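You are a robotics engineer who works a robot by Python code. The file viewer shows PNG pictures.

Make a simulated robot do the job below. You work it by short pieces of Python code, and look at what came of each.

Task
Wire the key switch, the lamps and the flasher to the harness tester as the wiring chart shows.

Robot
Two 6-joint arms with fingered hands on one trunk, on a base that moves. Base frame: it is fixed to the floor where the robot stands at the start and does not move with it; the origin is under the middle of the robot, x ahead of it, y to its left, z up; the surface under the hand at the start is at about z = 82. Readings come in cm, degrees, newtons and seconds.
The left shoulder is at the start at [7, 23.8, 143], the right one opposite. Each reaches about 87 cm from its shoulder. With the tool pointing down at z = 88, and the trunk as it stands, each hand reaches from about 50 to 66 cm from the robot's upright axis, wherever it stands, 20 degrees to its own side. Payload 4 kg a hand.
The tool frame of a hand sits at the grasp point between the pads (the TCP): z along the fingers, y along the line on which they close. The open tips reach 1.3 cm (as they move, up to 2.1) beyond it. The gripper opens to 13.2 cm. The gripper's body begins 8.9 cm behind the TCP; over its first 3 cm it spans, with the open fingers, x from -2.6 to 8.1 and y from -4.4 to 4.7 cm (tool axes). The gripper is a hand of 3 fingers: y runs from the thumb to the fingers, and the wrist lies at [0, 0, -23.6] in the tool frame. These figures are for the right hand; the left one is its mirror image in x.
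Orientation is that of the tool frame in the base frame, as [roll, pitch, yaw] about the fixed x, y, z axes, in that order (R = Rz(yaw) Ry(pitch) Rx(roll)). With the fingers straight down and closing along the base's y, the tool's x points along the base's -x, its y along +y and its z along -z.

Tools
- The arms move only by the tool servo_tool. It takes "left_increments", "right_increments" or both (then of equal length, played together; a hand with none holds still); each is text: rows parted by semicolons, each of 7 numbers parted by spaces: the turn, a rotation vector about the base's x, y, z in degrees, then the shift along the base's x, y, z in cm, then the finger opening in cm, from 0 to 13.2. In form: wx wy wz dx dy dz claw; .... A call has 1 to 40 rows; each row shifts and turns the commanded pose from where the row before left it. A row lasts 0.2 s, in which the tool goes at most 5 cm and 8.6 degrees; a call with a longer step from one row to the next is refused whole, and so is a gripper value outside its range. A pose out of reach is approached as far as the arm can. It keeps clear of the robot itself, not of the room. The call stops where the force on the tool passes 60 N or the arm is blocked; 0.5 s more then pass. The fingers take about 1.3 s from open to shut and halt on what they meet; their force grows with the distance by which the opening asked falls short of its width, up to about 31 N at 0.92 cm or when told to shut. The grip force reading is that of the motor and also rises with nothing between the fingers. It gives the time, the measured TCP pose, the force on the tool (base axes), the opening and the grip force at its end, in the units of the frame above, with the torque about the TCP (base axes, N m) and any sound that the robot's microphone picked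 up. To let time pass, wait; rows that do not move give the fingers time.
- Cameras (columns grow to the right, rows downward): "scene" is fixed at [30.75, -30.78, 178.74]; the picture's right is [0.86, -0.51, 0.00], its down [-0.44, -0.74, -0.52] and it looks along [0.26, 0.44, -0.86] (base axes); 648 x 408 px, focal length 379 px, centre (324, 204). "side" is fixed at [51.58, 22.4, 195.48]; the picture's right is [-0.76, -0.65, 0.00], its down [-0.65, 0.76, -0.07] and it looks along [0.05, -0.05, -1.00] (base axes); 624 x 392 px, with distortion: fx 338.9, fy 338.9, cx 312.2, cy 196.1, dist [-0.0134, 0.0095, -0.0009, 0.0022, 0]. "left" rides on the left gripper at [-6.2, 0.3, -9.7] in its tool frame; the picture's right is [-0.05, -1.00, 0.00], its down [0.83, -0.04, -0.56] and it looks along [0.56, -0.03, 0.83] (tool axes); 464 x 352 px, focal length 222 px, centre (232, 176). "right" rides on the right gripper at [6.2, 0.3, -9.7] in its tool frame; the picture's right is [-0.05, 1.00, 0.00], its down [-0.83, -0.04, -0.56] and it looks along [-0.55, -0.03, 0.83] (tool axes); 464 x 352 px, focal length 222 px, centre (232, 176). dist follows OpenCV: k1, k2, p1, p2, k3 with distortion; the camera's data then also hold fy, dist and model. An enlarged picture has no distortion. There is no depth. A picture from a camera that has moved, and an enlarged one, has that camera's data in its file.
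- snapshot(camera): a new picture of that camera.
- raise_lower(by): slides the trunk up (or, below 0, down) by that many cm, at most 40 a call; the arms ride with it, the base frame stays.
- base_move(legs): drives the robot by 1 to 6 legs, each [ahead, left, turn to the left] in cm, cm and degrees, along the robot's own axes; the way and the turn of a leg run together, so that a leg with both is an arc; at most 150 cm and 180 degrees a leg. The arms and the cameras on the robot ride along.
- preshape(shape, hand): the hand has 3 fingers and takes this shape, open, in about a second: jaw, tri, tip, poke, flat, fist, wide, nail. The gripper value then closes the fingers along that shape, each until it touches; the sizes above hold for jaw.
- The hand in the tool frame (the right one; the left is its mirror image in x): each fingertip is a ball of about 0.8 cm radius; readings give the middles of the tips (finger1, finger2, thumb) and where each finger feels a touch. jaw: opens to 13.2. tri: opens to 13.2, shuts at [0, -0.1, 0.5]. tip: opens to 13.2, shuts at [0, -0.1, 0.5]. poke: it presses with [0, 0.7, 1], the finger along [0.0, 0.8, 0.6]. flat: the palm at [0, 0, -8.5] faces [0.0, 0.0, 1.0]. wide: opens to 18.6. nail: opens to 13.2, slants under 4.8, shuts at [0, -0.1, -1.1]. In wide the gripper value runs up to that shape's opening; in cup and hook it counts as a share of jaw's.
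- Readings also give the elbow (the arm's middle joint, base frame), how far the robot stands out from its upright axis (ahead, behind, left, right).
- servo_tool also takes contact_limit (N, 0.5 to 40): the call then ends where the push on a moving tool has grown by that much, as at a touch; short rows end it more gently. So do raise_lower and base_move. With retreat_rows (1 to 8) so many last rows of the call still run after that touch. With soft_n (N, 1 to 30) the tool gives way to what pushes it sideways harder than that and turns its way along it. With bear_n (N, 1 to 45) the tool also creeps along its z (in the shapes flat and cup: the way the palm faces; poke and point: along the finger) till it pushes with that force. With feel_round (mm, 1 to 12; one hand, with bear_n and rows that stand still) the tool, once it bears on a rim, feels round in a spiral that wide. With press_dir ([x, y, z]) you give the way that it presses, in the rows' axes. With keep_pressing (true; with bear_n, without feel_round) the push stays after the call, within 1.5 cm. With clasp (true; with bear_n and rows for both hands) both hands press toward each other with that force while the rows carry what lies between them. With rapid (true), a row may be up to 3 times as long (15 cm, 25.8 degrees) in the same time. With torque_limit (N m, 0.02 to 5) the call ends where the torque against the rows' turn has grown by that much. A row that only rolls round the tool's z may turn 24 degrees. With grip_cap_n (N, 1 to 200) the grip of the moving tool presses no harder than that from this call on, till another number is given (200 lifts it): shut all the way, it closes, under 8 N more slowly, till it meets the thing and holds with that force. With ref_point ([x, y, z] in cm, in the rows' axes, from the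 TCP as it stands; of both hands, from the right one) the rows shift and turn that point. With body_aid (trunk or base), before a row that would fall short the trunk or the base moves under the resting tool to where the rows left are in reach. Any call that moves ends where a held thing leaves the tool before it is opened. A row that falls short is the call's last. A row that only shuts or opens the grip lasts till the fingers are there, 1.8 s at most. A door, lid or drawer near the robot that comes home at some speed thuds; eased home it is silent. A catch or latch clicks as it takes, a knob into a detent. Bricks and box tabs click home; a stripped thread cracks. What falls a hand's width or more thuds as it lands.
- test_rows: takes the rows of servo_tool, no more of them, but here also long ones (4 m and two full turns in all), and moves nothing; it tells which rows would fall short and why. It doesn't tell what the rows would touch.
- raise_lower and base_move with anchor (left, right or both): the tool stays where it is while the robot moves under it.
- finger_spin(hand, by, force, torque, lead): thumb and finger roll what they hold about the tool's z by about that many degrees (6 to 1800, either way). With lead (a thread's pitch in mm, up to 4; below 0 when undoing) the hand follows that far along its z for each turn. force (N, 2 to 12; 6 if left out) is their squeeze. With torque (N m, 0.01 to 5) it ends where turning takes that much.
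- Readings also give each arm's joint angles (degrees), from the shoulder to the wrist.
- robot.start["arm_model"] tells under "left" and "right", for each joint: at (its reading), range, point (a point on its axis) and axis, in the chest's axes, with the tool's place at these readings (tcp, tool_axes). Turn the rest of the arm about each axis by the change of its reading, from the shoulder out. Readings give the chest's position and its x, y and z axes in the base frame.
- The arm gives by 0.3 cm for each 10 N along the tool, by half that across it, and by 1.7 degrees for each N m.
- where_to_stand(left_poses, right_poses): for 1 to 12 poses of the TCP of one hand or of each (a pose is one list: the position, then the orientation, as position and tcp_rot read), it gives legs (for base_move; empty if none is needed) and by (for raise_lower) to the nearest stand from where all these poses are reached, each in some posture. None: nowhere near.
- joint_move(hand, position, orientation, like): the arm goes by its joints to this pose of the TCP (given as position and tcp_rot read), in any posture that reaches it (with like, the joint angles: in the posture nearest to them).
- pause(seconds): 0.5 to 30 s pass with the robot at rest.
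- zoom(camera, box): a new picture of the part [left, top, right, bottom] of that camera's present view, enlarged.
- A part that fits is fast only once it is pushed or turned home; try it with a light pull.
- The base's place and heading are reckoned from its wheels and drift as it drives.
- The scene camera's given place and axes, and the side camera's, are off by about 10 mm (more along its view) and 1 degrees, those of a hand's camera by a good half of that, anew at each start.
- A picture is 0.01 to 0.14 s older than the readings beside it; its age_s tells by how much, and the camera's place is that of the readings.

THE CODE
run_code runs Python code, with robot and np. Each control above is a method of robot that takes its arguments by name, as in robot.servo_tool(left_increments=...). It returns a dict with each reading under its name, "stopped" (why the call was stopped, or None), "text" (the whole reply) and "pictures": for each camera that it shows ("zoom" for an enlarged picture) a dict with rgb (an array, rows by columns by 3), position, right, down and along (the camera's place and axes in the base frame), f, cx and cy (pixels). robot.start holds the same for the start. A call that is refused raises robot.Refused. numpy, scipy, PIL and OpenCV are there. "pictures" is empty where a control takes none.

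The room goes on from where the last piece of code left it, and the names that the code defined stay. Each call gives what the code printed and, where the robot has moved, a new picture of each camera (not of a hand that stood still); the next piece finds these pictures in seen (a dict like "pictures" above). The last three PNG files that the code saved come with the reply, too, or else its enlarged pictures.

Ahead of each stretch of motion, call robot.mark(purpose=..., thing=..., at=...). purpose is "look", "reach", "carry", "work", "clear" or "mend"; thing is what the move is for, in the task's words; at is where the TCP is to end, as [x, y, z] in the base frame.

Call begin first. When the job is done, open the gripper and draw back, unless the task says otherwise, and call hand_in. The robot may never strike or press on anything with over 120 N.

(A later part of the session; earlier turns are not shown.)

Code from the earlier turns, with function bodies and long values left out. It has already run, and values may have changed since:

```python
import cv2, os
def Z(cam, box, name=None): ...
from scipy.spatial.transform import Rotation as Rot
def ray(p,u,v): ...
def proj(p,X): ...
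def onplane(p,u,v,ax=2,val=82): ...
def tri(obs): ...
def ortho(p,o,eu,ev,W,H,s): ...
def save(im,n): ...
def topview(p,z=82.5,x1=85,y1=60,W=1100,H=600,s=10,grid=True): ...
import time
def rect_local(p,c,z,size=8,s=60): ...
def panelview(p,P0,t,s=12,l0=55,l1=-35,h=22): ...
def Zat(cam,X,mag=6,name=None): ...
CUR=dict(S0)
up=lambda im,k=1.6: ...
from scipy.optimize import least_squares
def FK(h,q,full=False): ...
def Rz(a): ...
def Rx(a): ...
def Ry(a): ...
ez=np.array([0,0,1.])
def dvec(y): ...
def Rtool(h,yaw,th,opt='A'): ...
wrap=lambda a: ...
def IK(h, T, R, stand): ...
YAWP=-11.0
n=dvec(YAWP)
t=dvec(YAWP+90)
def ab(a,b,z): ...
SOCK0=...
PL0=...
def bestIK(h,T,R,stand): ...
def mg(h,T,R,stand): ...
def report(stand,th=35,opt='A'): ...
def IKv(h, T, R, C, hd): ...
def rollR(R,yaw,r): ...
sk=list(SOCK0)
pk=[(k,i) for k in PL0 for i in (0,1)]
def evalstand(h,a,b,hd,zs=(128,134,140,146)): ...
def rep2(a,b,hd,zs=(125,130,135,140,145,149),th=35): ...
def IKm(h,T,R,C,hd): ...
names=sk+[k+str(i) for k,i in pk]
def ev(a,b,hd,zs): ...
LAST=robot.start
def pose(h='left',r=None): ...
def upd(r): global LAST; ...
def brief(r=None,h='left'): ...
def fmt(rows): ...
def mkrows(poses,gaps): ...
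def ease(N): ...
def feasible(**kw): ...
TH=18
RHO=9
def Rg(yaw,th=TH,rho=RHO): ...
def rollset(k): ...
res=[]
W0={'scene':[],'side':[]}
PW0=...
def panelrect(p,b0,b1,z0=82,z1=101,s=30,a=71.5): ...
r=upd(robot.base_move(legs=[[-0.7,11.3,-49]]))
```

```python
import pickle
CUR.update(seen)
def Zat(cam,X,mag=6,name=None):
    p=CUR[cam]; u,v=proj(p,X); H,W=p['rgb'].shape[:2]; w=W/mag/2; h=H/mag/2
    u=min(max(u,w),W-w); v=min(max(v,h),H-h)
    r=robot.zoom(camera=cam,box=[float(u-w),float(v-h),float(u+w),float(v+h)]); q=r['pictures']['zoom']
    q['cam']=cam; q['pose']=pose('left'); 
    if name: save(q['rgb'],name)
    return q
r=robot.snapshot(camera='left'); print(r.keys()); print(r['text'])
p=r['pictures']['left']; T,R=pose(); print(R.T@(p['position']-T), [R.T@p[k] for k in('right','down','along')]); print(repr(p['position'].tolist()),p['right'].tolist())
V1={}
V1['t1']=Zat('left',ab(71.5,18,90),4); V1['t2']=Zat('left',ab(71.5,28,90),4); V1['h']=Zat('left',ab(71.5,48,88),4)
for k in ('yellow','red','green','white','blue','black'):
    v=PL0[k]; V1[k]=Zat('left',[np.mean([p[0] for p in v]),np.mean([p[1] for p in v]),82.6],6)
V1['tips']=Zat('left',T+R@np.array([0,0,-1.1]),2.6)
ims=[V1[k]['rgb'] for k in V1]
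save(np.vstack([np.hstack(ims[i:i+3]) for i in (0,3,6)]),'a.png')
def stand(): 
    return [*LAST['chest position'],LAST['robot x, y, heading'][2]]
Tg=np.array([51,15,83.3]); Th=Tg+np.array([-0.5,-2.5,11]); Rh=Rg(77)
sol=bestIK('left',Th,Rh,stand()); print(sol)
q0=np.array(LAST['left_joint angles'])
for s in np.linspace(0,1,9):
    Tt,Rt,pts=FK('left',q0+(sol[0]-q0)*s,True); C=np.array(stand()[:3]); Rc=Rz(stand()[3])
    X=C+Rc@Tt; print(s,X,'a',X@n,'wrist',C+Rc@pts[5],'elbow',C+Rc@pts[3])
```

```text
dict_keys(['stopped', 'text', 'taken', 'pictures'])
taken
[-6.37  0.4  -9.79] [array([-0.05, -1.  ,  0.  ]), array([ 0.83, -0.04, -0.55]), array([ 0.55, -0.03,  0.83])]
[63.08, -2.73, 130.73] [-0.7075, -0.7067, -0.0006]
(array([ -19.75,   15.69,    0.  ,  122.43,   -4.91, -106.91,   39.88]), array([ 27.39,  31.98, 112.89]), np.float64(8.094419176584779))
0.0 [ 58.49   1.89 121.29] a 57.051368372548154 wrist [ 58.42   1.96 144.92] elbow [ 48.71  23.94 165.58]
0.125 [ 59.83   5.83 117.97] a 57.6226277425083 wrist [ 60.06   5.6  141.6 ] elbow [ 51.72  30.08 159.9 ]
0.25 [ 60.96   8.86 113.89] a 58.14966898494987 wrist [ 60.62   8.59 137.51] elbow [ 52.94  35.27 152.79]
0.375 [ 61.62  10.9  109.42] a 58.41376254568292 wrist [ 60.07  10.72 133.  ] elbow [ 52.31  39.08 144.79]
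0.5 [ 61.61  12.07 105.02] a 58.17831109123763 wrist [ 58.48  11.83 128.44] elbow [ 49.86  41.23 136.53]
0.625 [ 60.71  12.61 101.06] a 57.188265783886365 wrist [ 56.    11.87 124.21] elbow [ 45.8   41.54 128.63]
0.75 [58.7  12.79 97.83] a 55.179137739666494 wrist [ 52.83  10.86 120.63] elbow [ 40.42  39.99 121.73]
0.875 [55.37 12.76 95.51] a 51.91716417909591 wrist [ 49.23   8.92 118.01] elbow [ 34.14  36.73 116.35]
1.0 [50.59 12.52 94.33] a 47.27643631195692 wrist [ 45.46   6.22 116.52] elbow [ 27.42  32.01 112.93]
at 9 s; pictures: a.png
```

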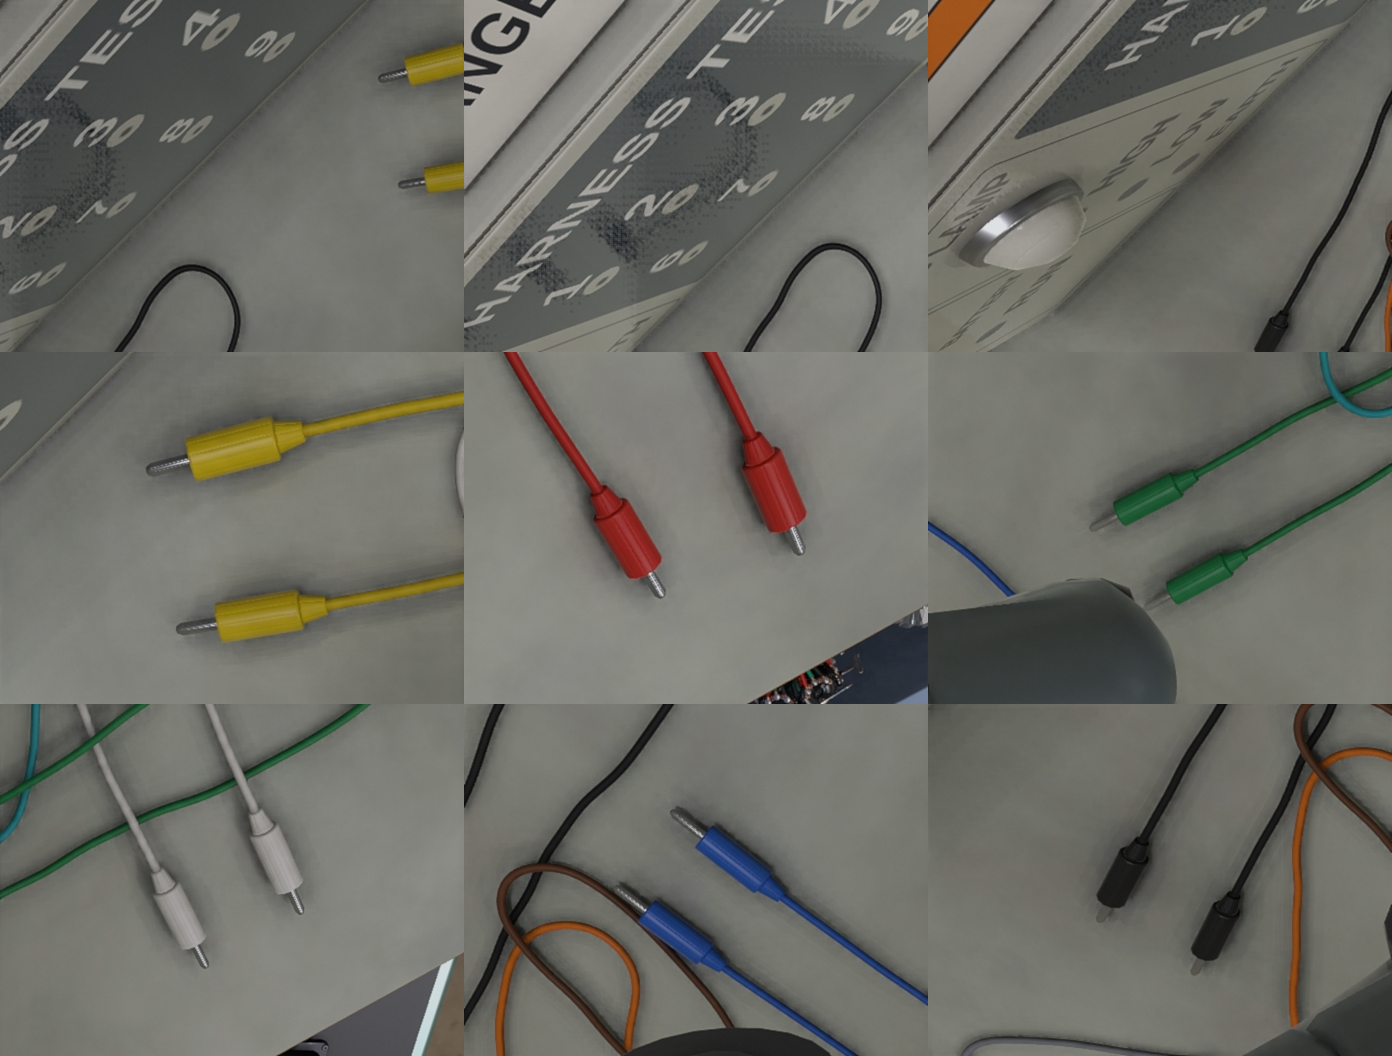

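```python
from scipy.ndimage import map_coordinates, gaussian_filter
from scipy.optimize import minimize
DIM=dict(Rb=0.6,Lb=2.6,rc0=0.44,rc1=0.24,Lc=0.9,rp=0.19,Lp=1.2)
def basis(d):
    l=np.cross(ez,d); l/=np.linalg.norm(l); return l,np.cross(d,l)
def sil(p,O,d,D=None):
    """silhouette sample points: 3D points, outward 3D normals, part ids"""
    D=D or DIM; C=np.array(p['position'],float); v=C-O; sv=v@d; w=v-sv*d; dist=np.linalg.norm(w); e1=w/dist; e2=np.cross(d,e1)
    P=[];Tn=[];N=[];ID=[]
    def side(s0,r0,s1,r1,k,idn):
        sl=(r1-r0)/(s1-s0); rv=r0+sl*(sv-s0); c=rv/dist
        if abs(c)>=1: return 0.0
        ph=np.arccos(c)
        for sg in (1,-1):
            u=e1*np.cos(ph)+sg*e2*np.sin(ph)
            for f in np.linspace(0.08,0.92,k):
                P.append(O+d*(s0+(s1-s0)*f)+u*(r0+(r1-r0)*f)); Tn.append(d+u*sl); N.append(u); ID.append(idn)
        return ph
    def rim(s,r,angs,out,idn):
        for a in angs:
            u=e1*np.cos(a)+e2*np.sin(a); P.append(O+d*s+u*r); Tn.append(np.cross(d,u)); N.append(out*d); ID.append(idn)
    ph=side(-D['Lb'],D['Rb'],0,D['Rb'],14,0)
    side(-D['Lb']-D['Lc'],D['rc1'],-D['Lb'],D['rc0'],4,1)
    side(0.1,D['rp'],D['Lp']-0.25,D['rp'],4,2)
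    rim(0,D['Rb'],np.linspace(-0.92,0.92,15)*ph,1,3)
    rim(-D['Lb'],D['Rb'],np.linspace(-0.92,0.92,13)*ph,-1,4)
    if sv<-D['Lb']: rim(-D['Lb'],D['Rb'],np.r_[np.linspace(ph,ph+0.6,4),-np.linspace(ph,ph+0.6,4)],-1,5)
    if sv>0: rim(0,D['Rb'],np.r_[np.linspace(ph,ph+0.9,5),-np.linspace(ph,ph+0.9,5)],1,5)
    c=O+d*(D['Lp']-D['rp']); vv=(C-c)/np.linalg.norm(C-c); f=d-(d@vv)*vv; f/=np.linalg.norm(f); g=np.cross(vv,f)
    for a in (-0.6,0,0.6):
        u=f*np.cos(a)+g*np.sin(a); P.append(c+u*D['rp']); Tn.append(np.cross(vv,u)); N.append(u); ID.append(6)
    P=np.array(P); uv=proj(p,P); tt=proj(p,P+0.01*np.array(Tn))-uv; nn=np.stack([tt[:,1],-tt[:,0]],1); nn/=np.linalg.norm(nn,axis=1)[:,None]+1e-12
    return uv,nn,np.array(ID),P
def lab(p):
    if 'lab' not in p:
        L=cv2.cvtColor(p['rgb'],cv2.COLOR_RGB2LAB).astype(np.float32); L[...,1:]*=1.5
        p['lab']=np.stack([gaussian_filter(L[...,i],0.7) for i in range(3)],-1)
    return p['lab']
def samp(L,uv):
    sh=uv.shape[:-1]; m=uv.reshape(-1,1,2).astype(np.float32)
    out=[cv2.remap(L,m[i:i+30000,:,0],m[i:i+30000,:,1],cv2.INTER_LINEAR,borderMode=cv2.BORDER_REPLICATE) for i in range(0,len(m),30000)]
    return np.concatenate(out).reshape(*sh,-1)
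def edges(p,uv,nn,k):
    off=np.arange(-k,k+0.01,0.25); L=lab(p)
    q=uv[:,None]+off[None,:,None]*nn[:,None]
    g=np.linalg.norm(samp(L,q+nn[:,None]*0.9)-samp(L,q-nn[:,None]*0.9),axis=-1)
    gs=g*np.exp(-0.5*(off/(k*0.9))**2); i=gs.argmax(1); ii=np.arange(len(i))
    # centroid about the peak
    wgt=np.clip(g-0.7*g[ii,i][:,None],0,None)*(abs(off[None]-off[i][:,None])<1.6)
    o=(wgt*off).sum(1)/(wgt.sum(1)+1e-9)
    H,W=L.shape[:2]; ok=(uv[:,0]>2)&(uv[:,0]<W-3)&(uv[:,1]>2)&(uv[:,1]<H-3)&(i>0)&(i<len(off)-1)
    return uv+o[:,None]*nn, np.clip(g[ii,i]/12,0,1)*ok
def coarse(p,O,yaw,rad=2.0,dy=12,step=0.1):
    L=lab(p); best=(-1,)
    g=np.arange(-rad,rad+1e-6,step); G=np.stack(np.meshgrid(g,g),-1).reshape(-1,2); G=G[np.linalg.norm(G,axis=1)<=rad]
    G3=np.c_[G,0*G[:,0]]; pxcm=p['f']/np.linalg.norm(O-p['position']); e=max(1.5,0.07*pxcm)
    for y in yaw+np.arange(-dy,dy+0.1,3):
        uv,nn,ID,P=sil(p,O,dvec(y)); U=proj(p,P[None]+G3[:,None])
        sc=np.sqrt(np.linalg.norm(samp(L,U+e*nn)-samp(L,U-e*nn),axis=-1)).mean(1); i=sc.argmax()
        if sc[i]>best[0]: best=(sc[i],O+G3[i],y)
    return best
def dyp(y,pt): return dvec(y)*np.cos(np.radians(pt))+ez*np.sin(np.radians(pt))
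def refine(ps,x,make,ks=(4,3,2,2),prior=None,vis=None):
    x=np.array(x,float)
    for k in ks:
        E=[]
        for p in ps:
            uv,nn,ID,P=sil(p,*make(x)); kk=k*max(1,p['f']/np.linalg.norm(P[0]-p['position'])/50); e,w=edges(p,uv,nn,kk)
            w=w*np.where((ID==2)|(ID==6),0.5,1)
            if vis is not None: w=w*vis(p,P,ID)
            E.append((e,nn,w))
        def f(x):
            r=[]
            for p,(e,nn,w) in zip(ps,E):
                uv=sil(p,*make(x))[0]
                r.append(((uv-e)*nn).sum(1)*w if len(uv)==len(e) else 5+0*w)
            if prior: r.append(prior(x))
            return np.concatenate(r)
        s=least_squares(f,x,loss='cauchy',f_scale=0.6,diff_step=None,x_scale='jac'); x=s.x
    return x,np.median(abs(s.fun))
def fit_table(p,O,yaw,z=None,rad=2.0,dy=12):
    O=np.array([O[0],O[1],ZP if z is None else z],float)
    sc,O,y=coarse(p,O,yaw,rad,dy)
    x,e=refine([p],[O[0],O[1],y],lambda x:(np.array([x[0],x[1],O[2]]),dvec(x[2])))
    return np.array([x[0],x[1],O[2]]),x[2],sc,e
def overlay(p,items,size=None,k=2):
    im=cv2.resize(p['rgb'],None,fx=k,fy=k,interpolation=cv2.INTER_CUBIC)
    for O,d,*D in items:
        for u,v in sil(p,O,d,*D)[0]: cv2.circle(im,(int(round((u+.5)*k-.5)),int(round((v+.5)*k-.5))),1,(255,0,255),-1)
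    if size:
        O,d=items[0][:2]; c=(proj(p,O-1.2*d)*k).astype(int); pad=np.pad(im,((size,size),(size,size),(0,0)))
        c=np.clip(c,0,[im.shape[1],im.shape[0]])
        im=pad[c[1]+size//2:c[1]+size//2+size,c[0]+size//2:c[0]+size//2+size]
    return im
ZP=82.6
ims=[]; t0=time.time(); F1={}
for k in ('yellow','red','green','white','blue','black'):
    for i,(x,y,yw) in enumerate(PL0[k]):
        O,yy,sc,e=fit_table(V1[k],np.array([x,y,ZP])+1.3*dvec(yw),yw,rad=2.2); F1[k,i]=(O,yy); print(k,i,O,round(yy,1),round(sc,1),round(e,2))
        ims.append(overlay(V1[k],[(O,dvec(yy))],340))
save(np.vstack([np.hstack(ims[i:i+4]) for i in (0,4,8)]),'a.png'); print(time.time()-t0)
```

```text
yellow 0 [68.96  1.33 82.6 ] 57.1 5.2 0.22
yellow 1 [65.84  3.85 82.6 ] 52.6 5.1 0.34
red 0 [ 34.58 -17.13  82.6 ] 179.7 5.5 0.39
red 1 [ 32.6  -21.16  82.6 ] 176.3 5.3 0.35
green 0 [50.65 16.12 82.6 ] 72.7 4.7 0.31
green 1 [46.76 17.21 82.6 ] 75.0 4.5 0.33
white 0 [37.6   2.65 82.6 ] 166.6 4.5 0.32
white 1 [36.88 -1.34 82.6 ] 167.2 4.4 0.4
blue 0 [64.18 26.25 82.6 ] -0.6 5.7 0.33
blue 1 [64.26 22.21 82.6 ] -0.1 6.0 0.43
black 0 [69.97 42.13 82.6 ] 95.2 4.7 0.34
black 1 [66.03 41.82 82.6 ] 97.4 5.0 0.47
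12.541687488555908
at 9 s; pictures: a.png
```

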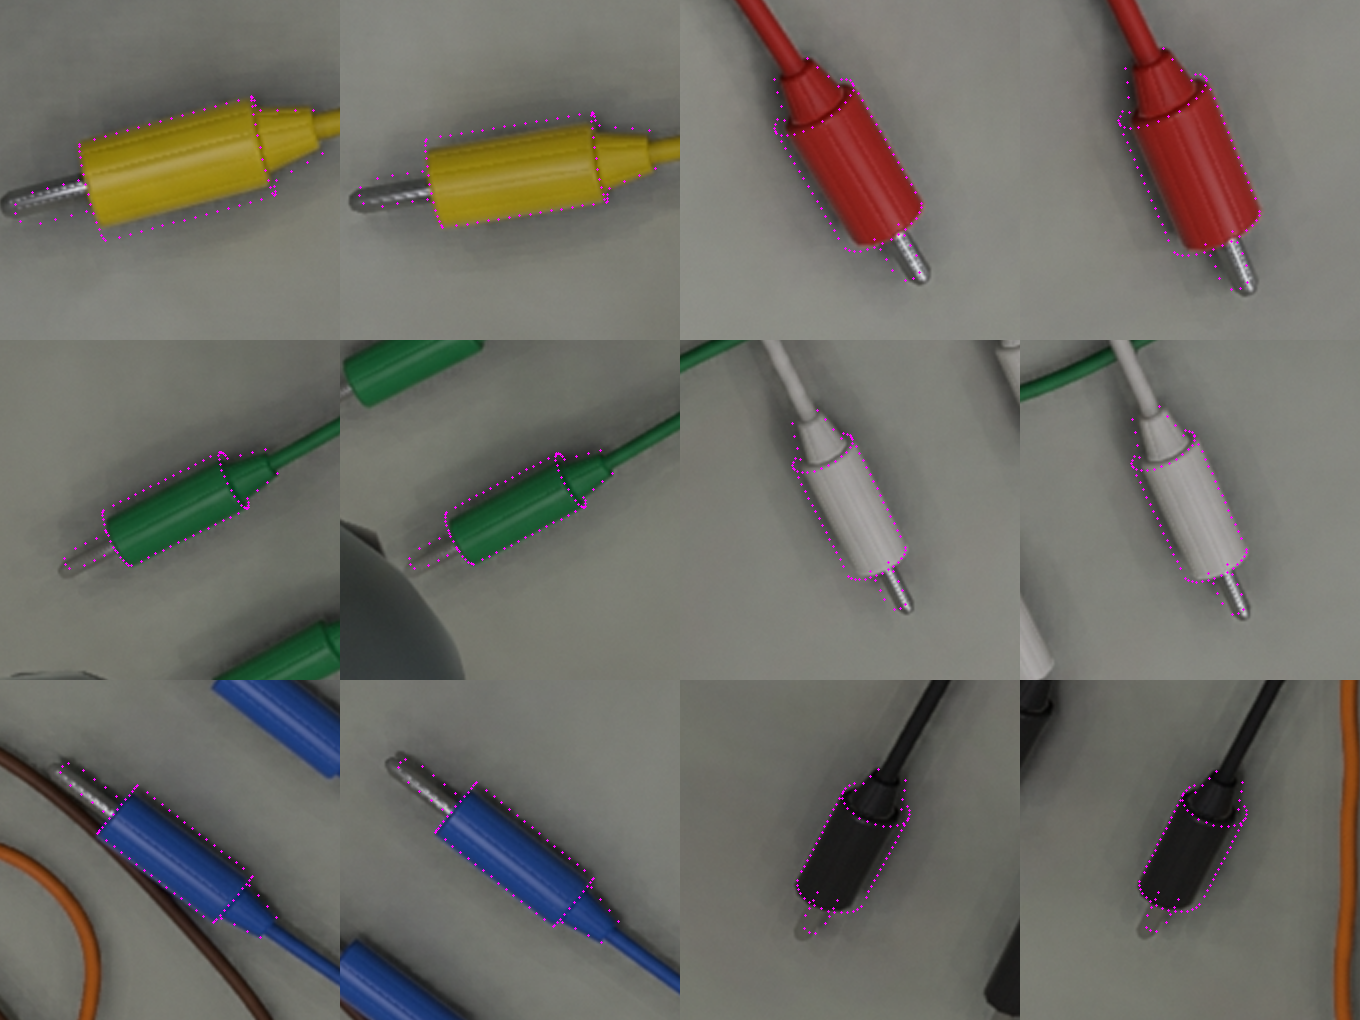

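```python
DIM.update(Rb=0.51,rc0=0.38,rc1=0.21,Lp=1.3,rp=0.18)
keys=list(DIM)
def mkD(x): return (np.array([x[0],x[1],82.5]),dvec(x[2]),dict(zip(keys,x[3:])))
ims=[];A=[]
for (k,i),(O,yy) in F1.items():
    x,e=refine([V1[k]],[O[0],O[1],yy]+[DIM[q] for q in keys],mkD,ks=(5,3,2,2)); A.append(x[3:]); print(k,i,np.round(x,3).tolist(),round(e,2))
    ims.append(overlay(V1[k],[mkD(x)],340))
print(dict(zip(keys,np.median(A,0).round(3))))
save(np.vstack([np.hstack(ims[i:i+4]) for i in (0,8)]),'a.png')
```

```text
yellow 0 [69.034, 1.306, 56.957, 0.514, 2.574, 0.387, -3.332, 11.222, 0.106, 1.393] 0.17
yellow 1 [65.793, 3.916, 52.977, 0.527, 2.567, 35.627, 137.5, -50.179, 0.17, 1.382] 0.14
red 0 [34.482, -17.244, 179.974, 0.521, 2.691, 0.414, -0.655, -5.718, 0.106, 1.183] 0.17
red 1 [32.549, -21.151, 176.228, 0.558, 2.669, 0.32, 0.651, -4.172, 0.159, 1.257] 0.25
green 0 [50.526, 16.21, 73.551, 0.523, 2.583, -25.973, -7.329, 181.854, 0.202, 1.335] 0.12
green 1 [46.628, 17.306, 75.629, 0.519, 2.582, 20.431, 5.478, 191.055, 0.006, 1.472] 0.16
white 0 [37.494, 2.565, 167.468, 0.527, 2.71, 2.579, 2.579, 0.0, 0.058, 1.272] 0.12
white 1 [36.768, -1.41, 167.398, 0.53, 2.721, 15.01, 307.724, -696.253, 0.058, 1.305] 0.13
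blue 0 [64.182, 26.26, -0.569, 0.57, 2.595, 0.49, -4.452, 32.069, 0.161, 1.308] 0.33
blue 1 [64.252, 22.287, 0.972, 0.619, 2.583, 17.128, -48.409, 132.7, 0.061, 1.385] 0.15
black 0 [70.063, 42.342, 95.034, 0.512, 2.625, 0.471, 23.545, -157.365, 0.207, 1.38] 0.15
black 1 [66.11, 42.022, 97.436, 0.518, 2.622, -26.603, 84.972, -294.955, 0.177, 1.411] 0.07
{'Rb': np.float64(0.525), 'Lb': np.float64(2.608), 'rc0': np.float64(0.481), 'rc1': np.float64(1.615), 'Lc': np.float64(-2.086), 'rp': np.float64(0.133), 'Lp': np.float64(1.358)}
at 9 s; pictures: a.png
```

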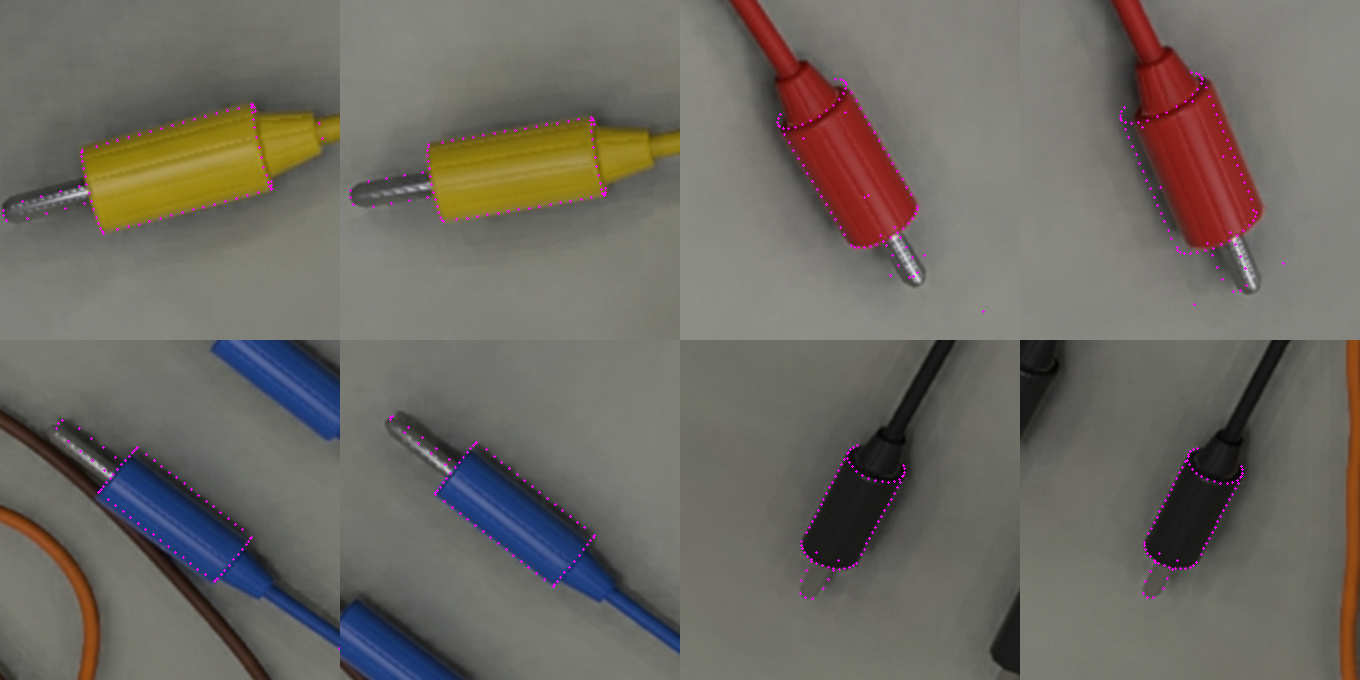

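```python
DIM.update(Rb=0.522,Lb=2.6,rc0=0.37,rc1=0.22,Lc=0.85,rp=0.19,Lp=1.36)
def RY(yaw,th): return Rtool('left',yaw,th,'B')@Rz(24.4)
def repR(Rs,Rp,a,b,hd,zs):
    T=np.array([ab(a_,*SOCK0[k]) for k in sk for a_ in (69.3,64)]+[np.array([*PL0[k][i][:2],z]) for k,i in pk for z in (83.3,88)])
    R=np.array([Rs(k) for k in sk for a_ in (0,1)]+[Rp(PL0[k][i][2]) for k,i in pk for z in (0,1)])
    M=np.array([IKm('left',T,R,ab(a,b,z),hd).reshape(-1,2).min(1) for z in zs]).T
    print(' '.join(f"{nm}:{m.max():.0f}@{zs[m.argmax()]}" for nm,m in zip(names,M)))
c=np.array(LAST['chest position']); a0,b0,hd0=c@n,c@t,LAST['robot x, y, heading'][2]; print(a0,b0,hd0)
zs=(125,130,135,140,143,146,149)
repR(lambda k:RY(YAWP,52),lambda y:RY(y,52),a0,b0,hd0,zs)
rl={'BATT':5,'RUN':5,'HIGH':40,'LEFT':40,'TAIL':40,'LOW':33,'RIGHT':33,'STOP':33,'EARTH':18,'FEED':18}
repR(lambda k:Rg(YAWP,14,rl.get(k,5)),lambda y:Rg(y,14,7),a0,b0,hd0,zs)
```

```text
2.161824013129046 10.261019293240738 -47.9
1:19@149 2:28@149 3:32@149 4:36@149 5:34@140 6:19@143 7:28@143 8:33@143 9:36@143 10:33@135 BATT:11@146 RUN:13@143 HIGH:4@143 LOW:15@149 EARTH:21@149 LEFT:21@149 RIGHT:21@149 FEED:21@146 TAIL:9@149 STOP:10@146 black0:3@125 black1:6@135 grey0:5@135 grey1:4@135 orange0:17@143 orange1:19@146 brown0:13@143 brown1:11@143 blue0:1@143 blue1:10@140 green0:7@149 green1:7@149 white0:-0@146 white1:1@146 teal0:37@135 teal1:32@130 yellow0:6@125 yellow1:9@130 red0:-3@140 red1:0@135
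1:14@149 2:19@149 3:24@149 4:29@149 5:33@149 6:22@149 7:25@149 8:29@149 9:32@149 10:35@149 BATT:4@146 RUN:-1@140 HIGH:-2@140 LOW:6@140 EARTH:12@143 LEFT:31@149 RIGHT:33@146 FEED:36@143 TAIL:36@135 STOP:33@130 black0:16@149 black1:14@149 grey0:10@149 grey1:9@149 orange0:9@149 orange1:3@149 brown0:13@149 brown1:17@149 blue0:15@149 blue1:19@149 green0:32@149 green1:33@149 white0:16@149 white1:15@149 teal0:35@140 teal1:31@140 yellow0:31@143 yellow1:34@149 red0:5@149 red1:1@149
at 9 s; pictures: none, as the robot has not moved
```

```python
TH=13; RHO=6.5
def Rg(yaw,th=None,rho=None):
    th=TH if th is None else th; rho=RHO if rho is None else rho
    return rollR(Rtool('left',yaw,th),yaw,-rho)
def eul(R): return Rot.from_matrix(R).as_euler('xyz',degrees=True)
O,yw=F1['green',0]
Rh=Rg(yw); Th=O-2.15*dvec(yw)+np.array([0,0,0.8])-Rh[:,2]*11.5
robot.mark(purpose='reach',thing='green lead plug',at=(O-2.15*dvec(yw)+[0,0,0.8]).tolist())
r=upd(robot.preshape(shape='jaw',hand='left'))
r=upd(robot.raise_lower(by=5)); brief()
sol=bestIK('left',Th,Rh,stand()); print(Th,sol)
r=upd(robot.joint_move(hand='left',position=Th.tolist(),orientation=eul(Rh).tolist(),like=sol[0].tolist())); print(r['text'])
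```

```text
t 11.0 stop None | pos [58.7, 1.68, 126.02] rot [-179.9, -0.1, 131.9] F [-0.5, -0.5, 0.6] gap 13.12 grip 0.0 q [-23.1, 143.6, 0.0, 119.0, 130.0, -45.4, 113.7] chest 147.9
[48.03 11.97 94.53] (array([-23.75,  12.95,   0.  , 118.19,  -2.48, -96.31,  36.09]), array([ 24.81,  32.92, 118.14]), np.float64(18.693167931481597))
clock: 17.4
left_position: [47.97, 12.03, 94.49]
left_tcp_rot: [173.1, -12.7, 74.5]
left_force: [0.1, 0.0, -0.2]
left_torque: [0.03, -0.01, 0.0]
left_finger_gap: 13.12
left_gripper_force: 0.0
left_shape: jaw
left_fingertips: [[-1.3, 7.42, 0.55], [1.17, 7.38, 0.5], [-0.02, -7.52, 0.39]]
left_joint angles: [-24.5, 13.6, 0.0, 118.9, -1.8, -96.1, 37.0]
left_elbow: [24.98, 33.23, 118.4]
right_position: [13.23, -47.39, 104.14]
right_tcp_rot: [-179.9, -0.2, 131.9]
right_force: [0.5, -0.4, 0.5]
right_torque: [0.05, 0.01, -0.03]
right_finger_gap: 13.2
right_gripper_force: 0.0
right_shape: jaw
right_fingertips: [[1.2, 7.41, 0.48], [-1.26, 7.44, 0.54], [-0.03, -7.49, 0.36]]
right_joint angles: [15.9, 13.8, 0.0, 96.1, 14.3, -111.8, -88.4]
right_elbow: [-7.09, -24.74, 119.0]
trunk travel left (down, up): [-92.5, 1.5]
robot x, y, heading: [3.88, 9.75, -47.8]
stands out: [52.8, 26.7, 40.4, 39.9]
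chest position: [4.0, 9.87, 147.9]
chest axes: [[0.6688, -0.7435, -0.0015], [0.7435, 0.6688, 0.0], [0.001, -0.0011, 1.0]]
at 17 s; pictures: scene, right, left, side
```

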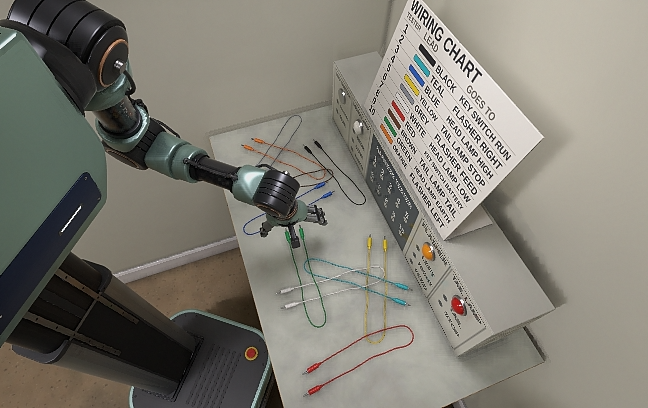

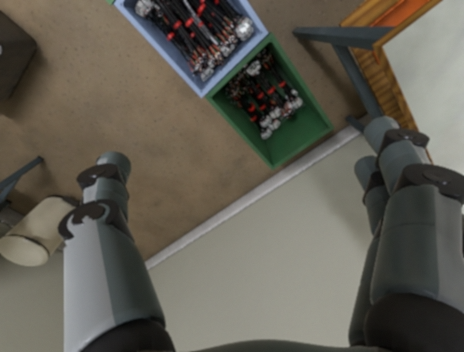

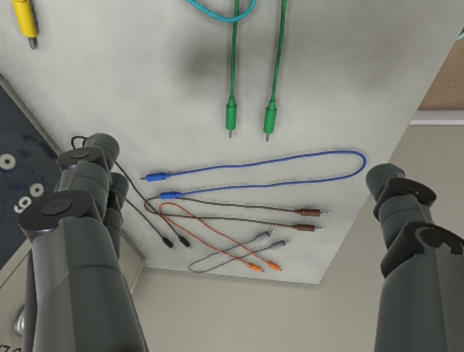

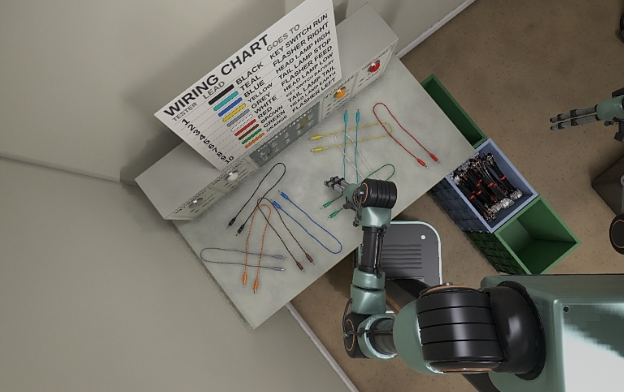

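```python
def look(cams=('left',)):
    for c in cams:
        p=robot.snapshot(camera=c)['pictures'][c]; p['cam']=c; p['pose']=pose('left'); CUR[c]=p
    return CUR[cams[0]]
p=look(('left','scene','side')); T,R=pose(); print(R.T@(p['position']-T), [(R.T@p[k]).round(4).tolist() for k in('right','down','along')])
V2={}
for k,mag in (('green',4.5),('blue',6),('black',6),('brown',6),('grey',6),('orange',6)):
    v=PL0[k]; V2[k]=Zat('left',[np.mean([p[0] for p in v]),np.mean([p[1] for p in v]),82.6],mag)
V2['yellow']=Zat('left',[66,2.5,82.6],4.5)
V2['s']=Zat('left',ab(71.5,29,89),3.5)
ZP=82.52
OBS=[]  # (view, picture, key, O, yaw)
def addobs(view,p,k,i,O,yw,rad=2.0):
    O,yy,sc,e=fit_table(p,O,yw,rad=rad); OBS.append((view,p,(k,i),O,yy)); return overlay(p,[(O,dvec(yy))],170,k=1.0 if p['f']/np.linalg.norm(O-p['position'])>32 else 2)
def guess(k,i):
    if (k,i) in F1: return F1[k,i]
    x,y,yw=PL0[k][i]; return np.array([x-0.5,y,ZP])+1.3*dvec(yw),yw
ims=[]
for k in ('yellow','red','green','white','blue','black'):
    for i in (0,1): ims.append(addobs('V1',V1[k],k,i,*guess(k,i),rad=0.5))
for k in ('green','blue','black','brown','grey','orange','yellow'):
    for i in (0,1):
        if (k,i)!=('yellow',0): ims.append(addobs('V2',V2[k],k,i,*guess(k,i),rad=2.0))
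for cam in PW0:
    for k in PL0:
        for i in (0,1):
            O,yw=guess(k,i); ims.append(addobs(cam,PW0[cam][k],k,i,O+(np.array([0.8,0.5,0]) if cam=='side' else np.array([0,-0.3,0])),yw,rad=2.0))
def sheet(ims,nc):
    ims=list(ims)+[0*ims[0]]*(-len(ims)%nc); return np.vstack([np.hstack(ims[i:i+nc]) for i in range(0,len(ims),nc)])
save(sheet(ims,9),'a.png'); save(V2['s']['rgb'],'b.png')
for k in PL0:
    for i in (0,1): print(k,i,' | '.join(f"{v} {O[0]:.2f} {O[1]:.2f} {y:.0f}" for v,p,kk,O,y in OBS if kk==(k,i)))
```

```text
[-6.26  0.46 -9.79] [[-0.0499, -0.9987, -0.0005], [0.8303, -0.0411, -0.5558], [0.555, -0.0281, 0.8313]]
black 0 V1 70.06 42.31 95 | V2 71.14 43.51 95 | scene 70.32 40.80 95 | side 71.43 41.73 94
black 1 V1 66.11 41.99 97 | V2 67.09 43.12 97 | scene 66.37 40.55 97 | side 67.55 41.49 96
grey 0 V2 49.99 38.95 216 | scene 49.55 37.03 216 | side 50.89 38.09 214
grey 1 V2 47.62 42.23 215 | scene 47.23 40.27 215 | side 48.66 41.21 215
orange 0 V2 54.51 53.90 123 | scene 53.65 51.83 128 | side 55.10 52.65 127
orange 1 V2 50.12 53.15 120 | scene 49.52 51.10 122 | side 51.03 51.91 121
brown 0 V2 42.47 37.46 170 | scene 42.08 35.77 168 | side 43.58 36.77 168
brown 1 V2 41.75 33.30 170 | scene 41.31 31.72 168 | side 42.79 32.77 169
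blue 0 V1 64.18 26.45 1 | V2 64.97 27.21 -0 | scene 64.32 25.17 0 | side 65.36 26.25 -0
blue 1 V1 64.26 22.40 1 | V2 65.02 23.12 1 | scene 64.36 21.12 0 | side 65.36 22.29 0
green 0 V1 50.53 16.21 74 | V2 51.09 16.82 74 | scene 50.48 15.18 73 | side 51.68 16.51 73
green 1 V1 46.62 17.31 76 | V2 47.18 17.90 76 | scene 46.57 16.34 75 | side 47.87 17.66 75
white 0 V1 37.50 2.57 167 | scene 37.16 1.67 166 | side 38.51 3.32 165
white 1 V1 36.78 -1.40 167 | scene 36.35 -2.33 166 | side 37.69 -0.59 165
teal 0 scene 65.97 -14.42 -52 | side 66.56 -12.48 -51
teal 1 scene 63.00 -17.31 -53 | side 63.65 -15.31 -53
yellow 0 V1 69.05 1.30 57 | scene 68.98 -0.11 56 | side 69.67 1.50 56
yellow 1 V1 65.80 3.92 53 | V2 66.41 4.51 54 | scene 65.74 2.59 52 | side 66.50 4.13 53
red 0 V1 34.48 -17.24 180 | scene 33.72 -18.39 180 | side 35.05 -16.26 179
red 1 V1 32.49 -21.28 177 | scene 31.63 -22.49 176 | side 32.98 -20.23 176
at 17 s; pictures: a.png, b.png
```

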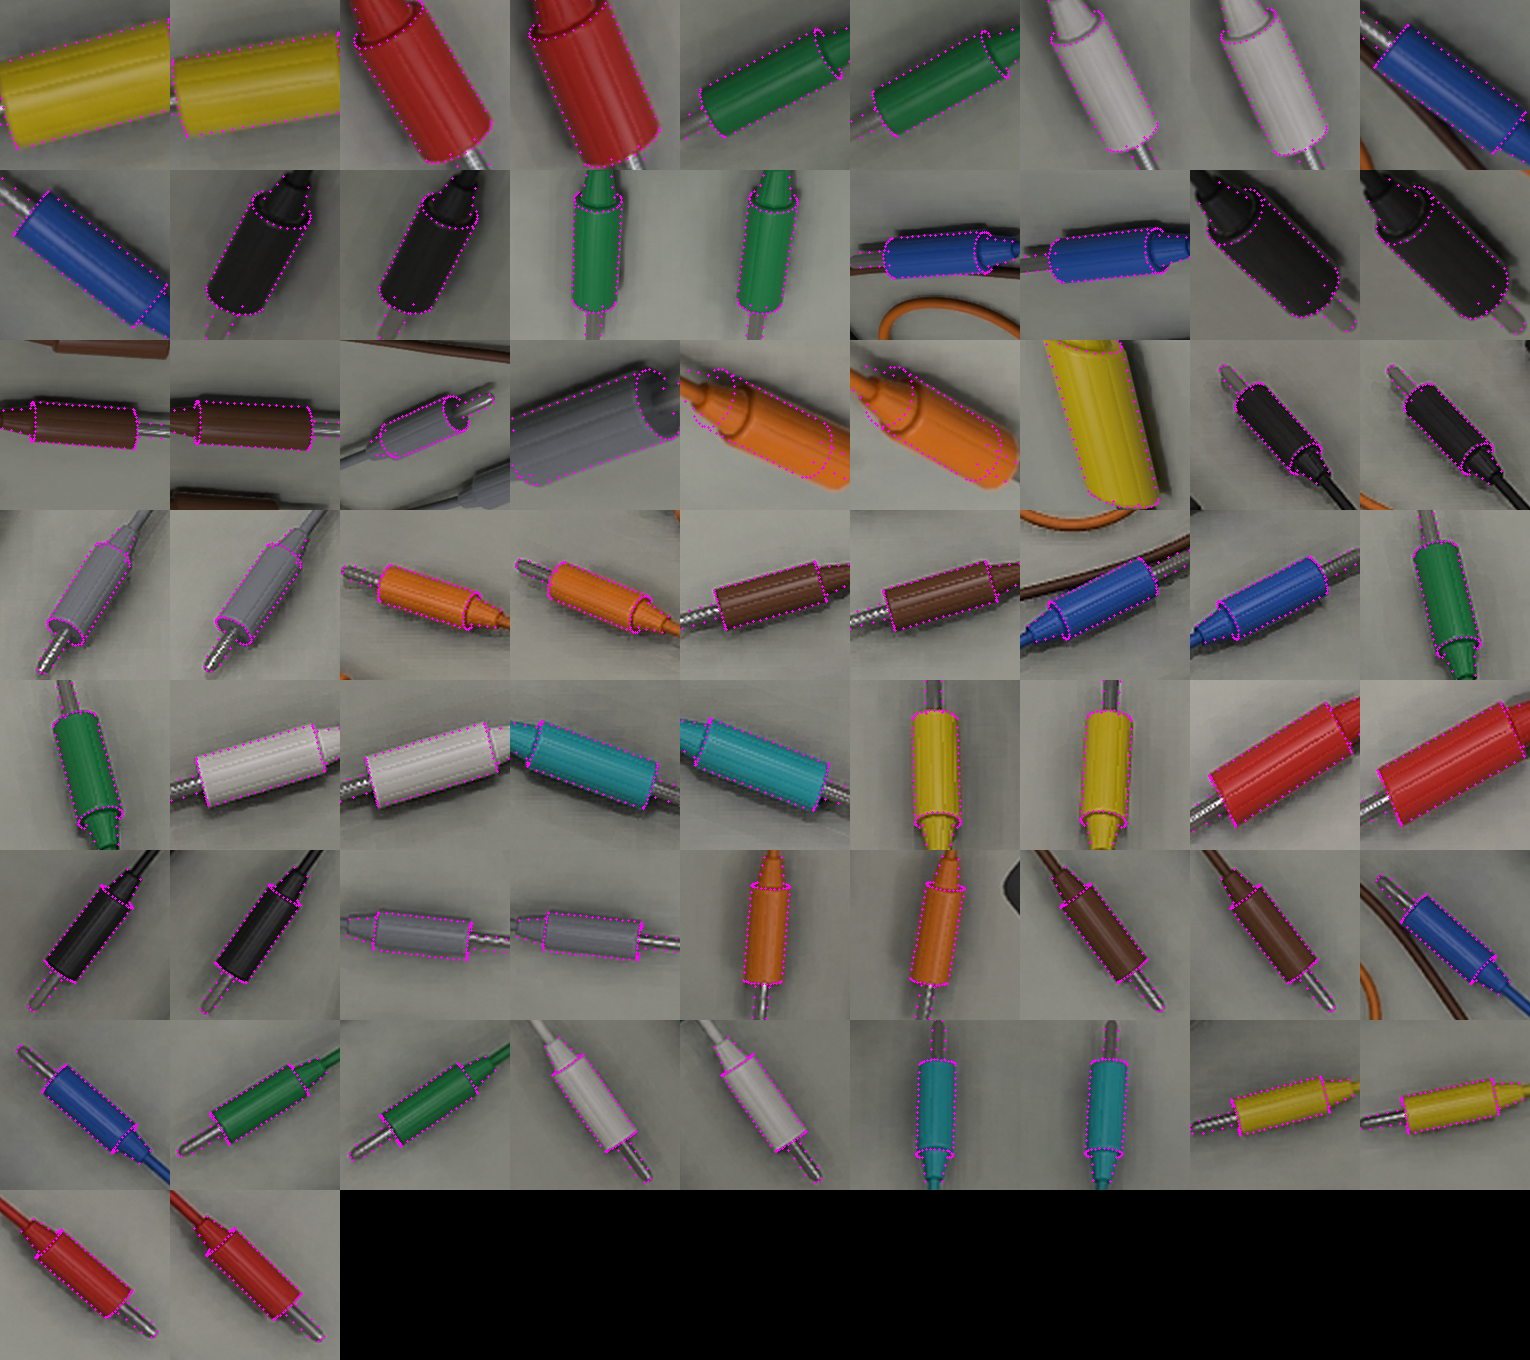

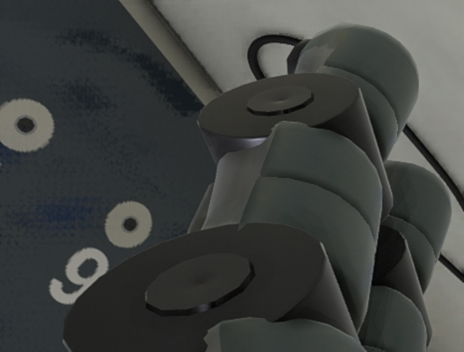

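```python
APL=71.5
def fit_ring(p,X0,rad=1.2,r0=0.85,nn_=None):
    tt=t; s=40; half=rad+1.3; Wd=int(2*half*s)
    o=X0+tt*half+ez*half
    im=ortho(p,o,-tt,-ez,Wd,Wd,s); g=gaussian_filter(cv2.cvtColor(im,cv2.COLOR_RGB2GRAY).astype(np.float32),1.2)
    gy,gx=np.gradient(g); an=np.linspace(0,2*np.pi,48,endpoint=False); cs,sn=np.cos(an),np.sin(an)
    gg=np.arange(-rad,rad+1e-6,0.05); G=np.stack(np.meshgrid(gg,gg),-1).reshape(-1,2)*s+half*s
    best=(-1,)
    for rr in (r0-0.06,r0,r0+0.05):
        U=G[:,None]+rr*s*np.stack([cs,sn],1)[None]
        v=samp(np.dstack([gx,gy]).astype(np.float32),U); v=v[...,0]*cs+v[...,1]*sn; v=np.sign(v)*np.sqrt(abs(v)); sc=abs(v.mean(1)); i=sc.argmax()
        if sc[i]>best[0]: best=(sc[i],G[i],rr*s,np.sign(v[i].mean()))
    sc,c,rr,sg=best
    for k in (5,3):
        off=np.arange(-k,k+.01,0.25); U=c+(rr+off)[None,:,None]*np.stack([cs,sn],1)[:,None]
        v=samp(np.dstack([gx,gy]).astype(np.float32),U); v=sg*(v[...,0]*cs[:,None]+v[...,1]*sn[:,None]); mx=v.max(1)
        w=np.clip(v-0.6*mx[:,None],0,None); o_=(w*off).sum(1)/(w.sum(1)+1e-9); E=c+(rr+o_)[:,None]*np.stack([cs,sn],1)
        ww=np.clip(mx/np.percentile(mx,70),0,1)**2*(v.argmax(1)>0)*(v.argmax(1)<len(off)-1)
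        sol=least_squares(lambda x:(np.linalg.norm(E-x[:2],axis=1)-x[2])*ww,[*c,rr],loss='cauchy',f_scale=0.6); c=sol.x[:2]; rr=sol.x[2]
    X=o-tt*c[0]/s-ez*c[1]/s
    im=im.copy(); cv2.circle(im,(int(c[0]*8),int(c[1]*8)),int(rr*8),(255,0,255),1,cv2.LINE_AA,3)
    cc=c.astype(int); crop=np.pad(im,((50,50),(50,50),(0,0)))[cc[1]:cc[1]+100,cc[0]:cc[0]+100]
    return X,rr/s,sc,crop
SOBS=[]; ims=[]
grp=[['TAIL','STOP'],['LEFT','RIGHT','FEED'],['4','5','9','10'],['1','2','3','6','7','8'],['HIGH','LOW','EARTH'],['BATT','RUN']]
for cam in W0:
    for p,g in zip(W0[cam],grp):
        for k in g:
            b,z=SOCK0[k]
            if cam=='scene': X0=ab(71.5,b+0.1+0.012*b,z-0.3-0.03*b*(b>0)*1.0+ (0.4 if k.isdigit() else 0))
            else: X0=ab(71.5,b,z-1.2)
            X,rr,sc,cr=fit_ring(p,X0,1.5); SOBS.append((cam,p,k,X)); ims.append(cr); print(cam,k,round(X@t,2),round(X[2],2),round(rr,2),round(sc,1),end='; ')
for vw,p,ks_ in (('V1',V1['t1'],['2','3','4','6','7','8','9']),('V2',V2['s'],['6','7'])):
    for k in ks_:
        b,z=SOCK0[k]; X,rr,sc,cr=fit_ring(p,ab(71.5,b,z-(1 if vw=='V1' else 0)),2.0); SOBS.append((vw,p,k,X)); ims.append(cr); print(vw,k,round(X@t,2),round(X[2],2),round(rr,2),round(sc,1),end='; ')
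save(sheet(ims,13),'a.png'); save(up(V1['tips']['rgb'],2),'b.png')
```

```text
scene TAIL -8.88 92.3 0.85 3.9; scene STOP -8.9 88.06 0.86 3.8; scene LEFT 4.66 91.95 0.85 3.6; scene RIGHT 4.65 87.7 0.86 3.5; scene FEED 4.64 83.46 0.86 3.2; scene 4 17.21 93.22 0.84 3.9; scene 5 12.39 93.34 0.85 4.0; scene 9 17.21 85.78 0.85 3.8; scene 10 12.39 85.91 0.85 3.9; scene 1 31.73 92.85 0.85 3.8; scene 2 26.89 92.97 0.84 3.9; scene 3 22.04 93.1 0.85 4.0; scene 6 31.75 85.39 0.85 3.7; scene 7 26.9 85.51 0.84 3.8; scene 8 22.06 85.65 0.85 3.8; scene HIGH 46.75 90.86 0.85 3.2; scene LOW 46.78 86.58 0.86 3.3; scene EARTH 46.8 82.31 0.87 3.1; scene BATT 60.57 90.51 0.85 3.2; scene RUN 60.61 86.22 0.86 3.1; side TAIL -7.91 91.25 0.83 2.6; side STOP -7.94 87.05 0.84 2.5; side LEFT 5.27 91.29 0.82 2.4; side RIGHT 5.27 87.11 0.83 2.4; side FEED 5.25 82.93 0.83 2.3; side 4 17.41 92.93 0.82 2.7; side 5 12.76 92.91 0.82 2.7; side 9 17.42 85.61 0.81 2.6; side 10 12.76 85.57 0.82 2.6; side 1 31.4 93.05 0.82 2.7; side 2 26.75 93.0 0.81 2.7; side 3 22.09 92.96 0.82 2.7; side 6 31.44 85.72 0.82 2.5; side 7 26.79 85.69 0.81 2.4; side 8 22.11 85.65 0.83 2.6; side HIGH 45.78 91.59 0.83 2.5; side LOW 45.83 87.4 0.84 2.4; side EARTH 45.86 83.21 0.84 2.3; side BATT 58.96 91.67 0.82 2.3; side RUN 59.01 87.5 0.83 2.3; V1 2 29.16 91.52 0.8 1.1; V1 3 24.06 91.89 0.81 2.0; V1 4 18.13 92.8 0.84 1.4; V1 6 29.97 84.0 0.75 1.2; V1 7 25.56 84.01 0.78 0.8; V1 8 24.1 84.45 0.76 1.8; V1 9 18.7 84.88 0.76 2.5; V2 6 32.83 87.73 0.85 3.7; V2 7 27.98 87.73 0.84 3.4;
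at 17 s; pictures: a.png, b.png
```

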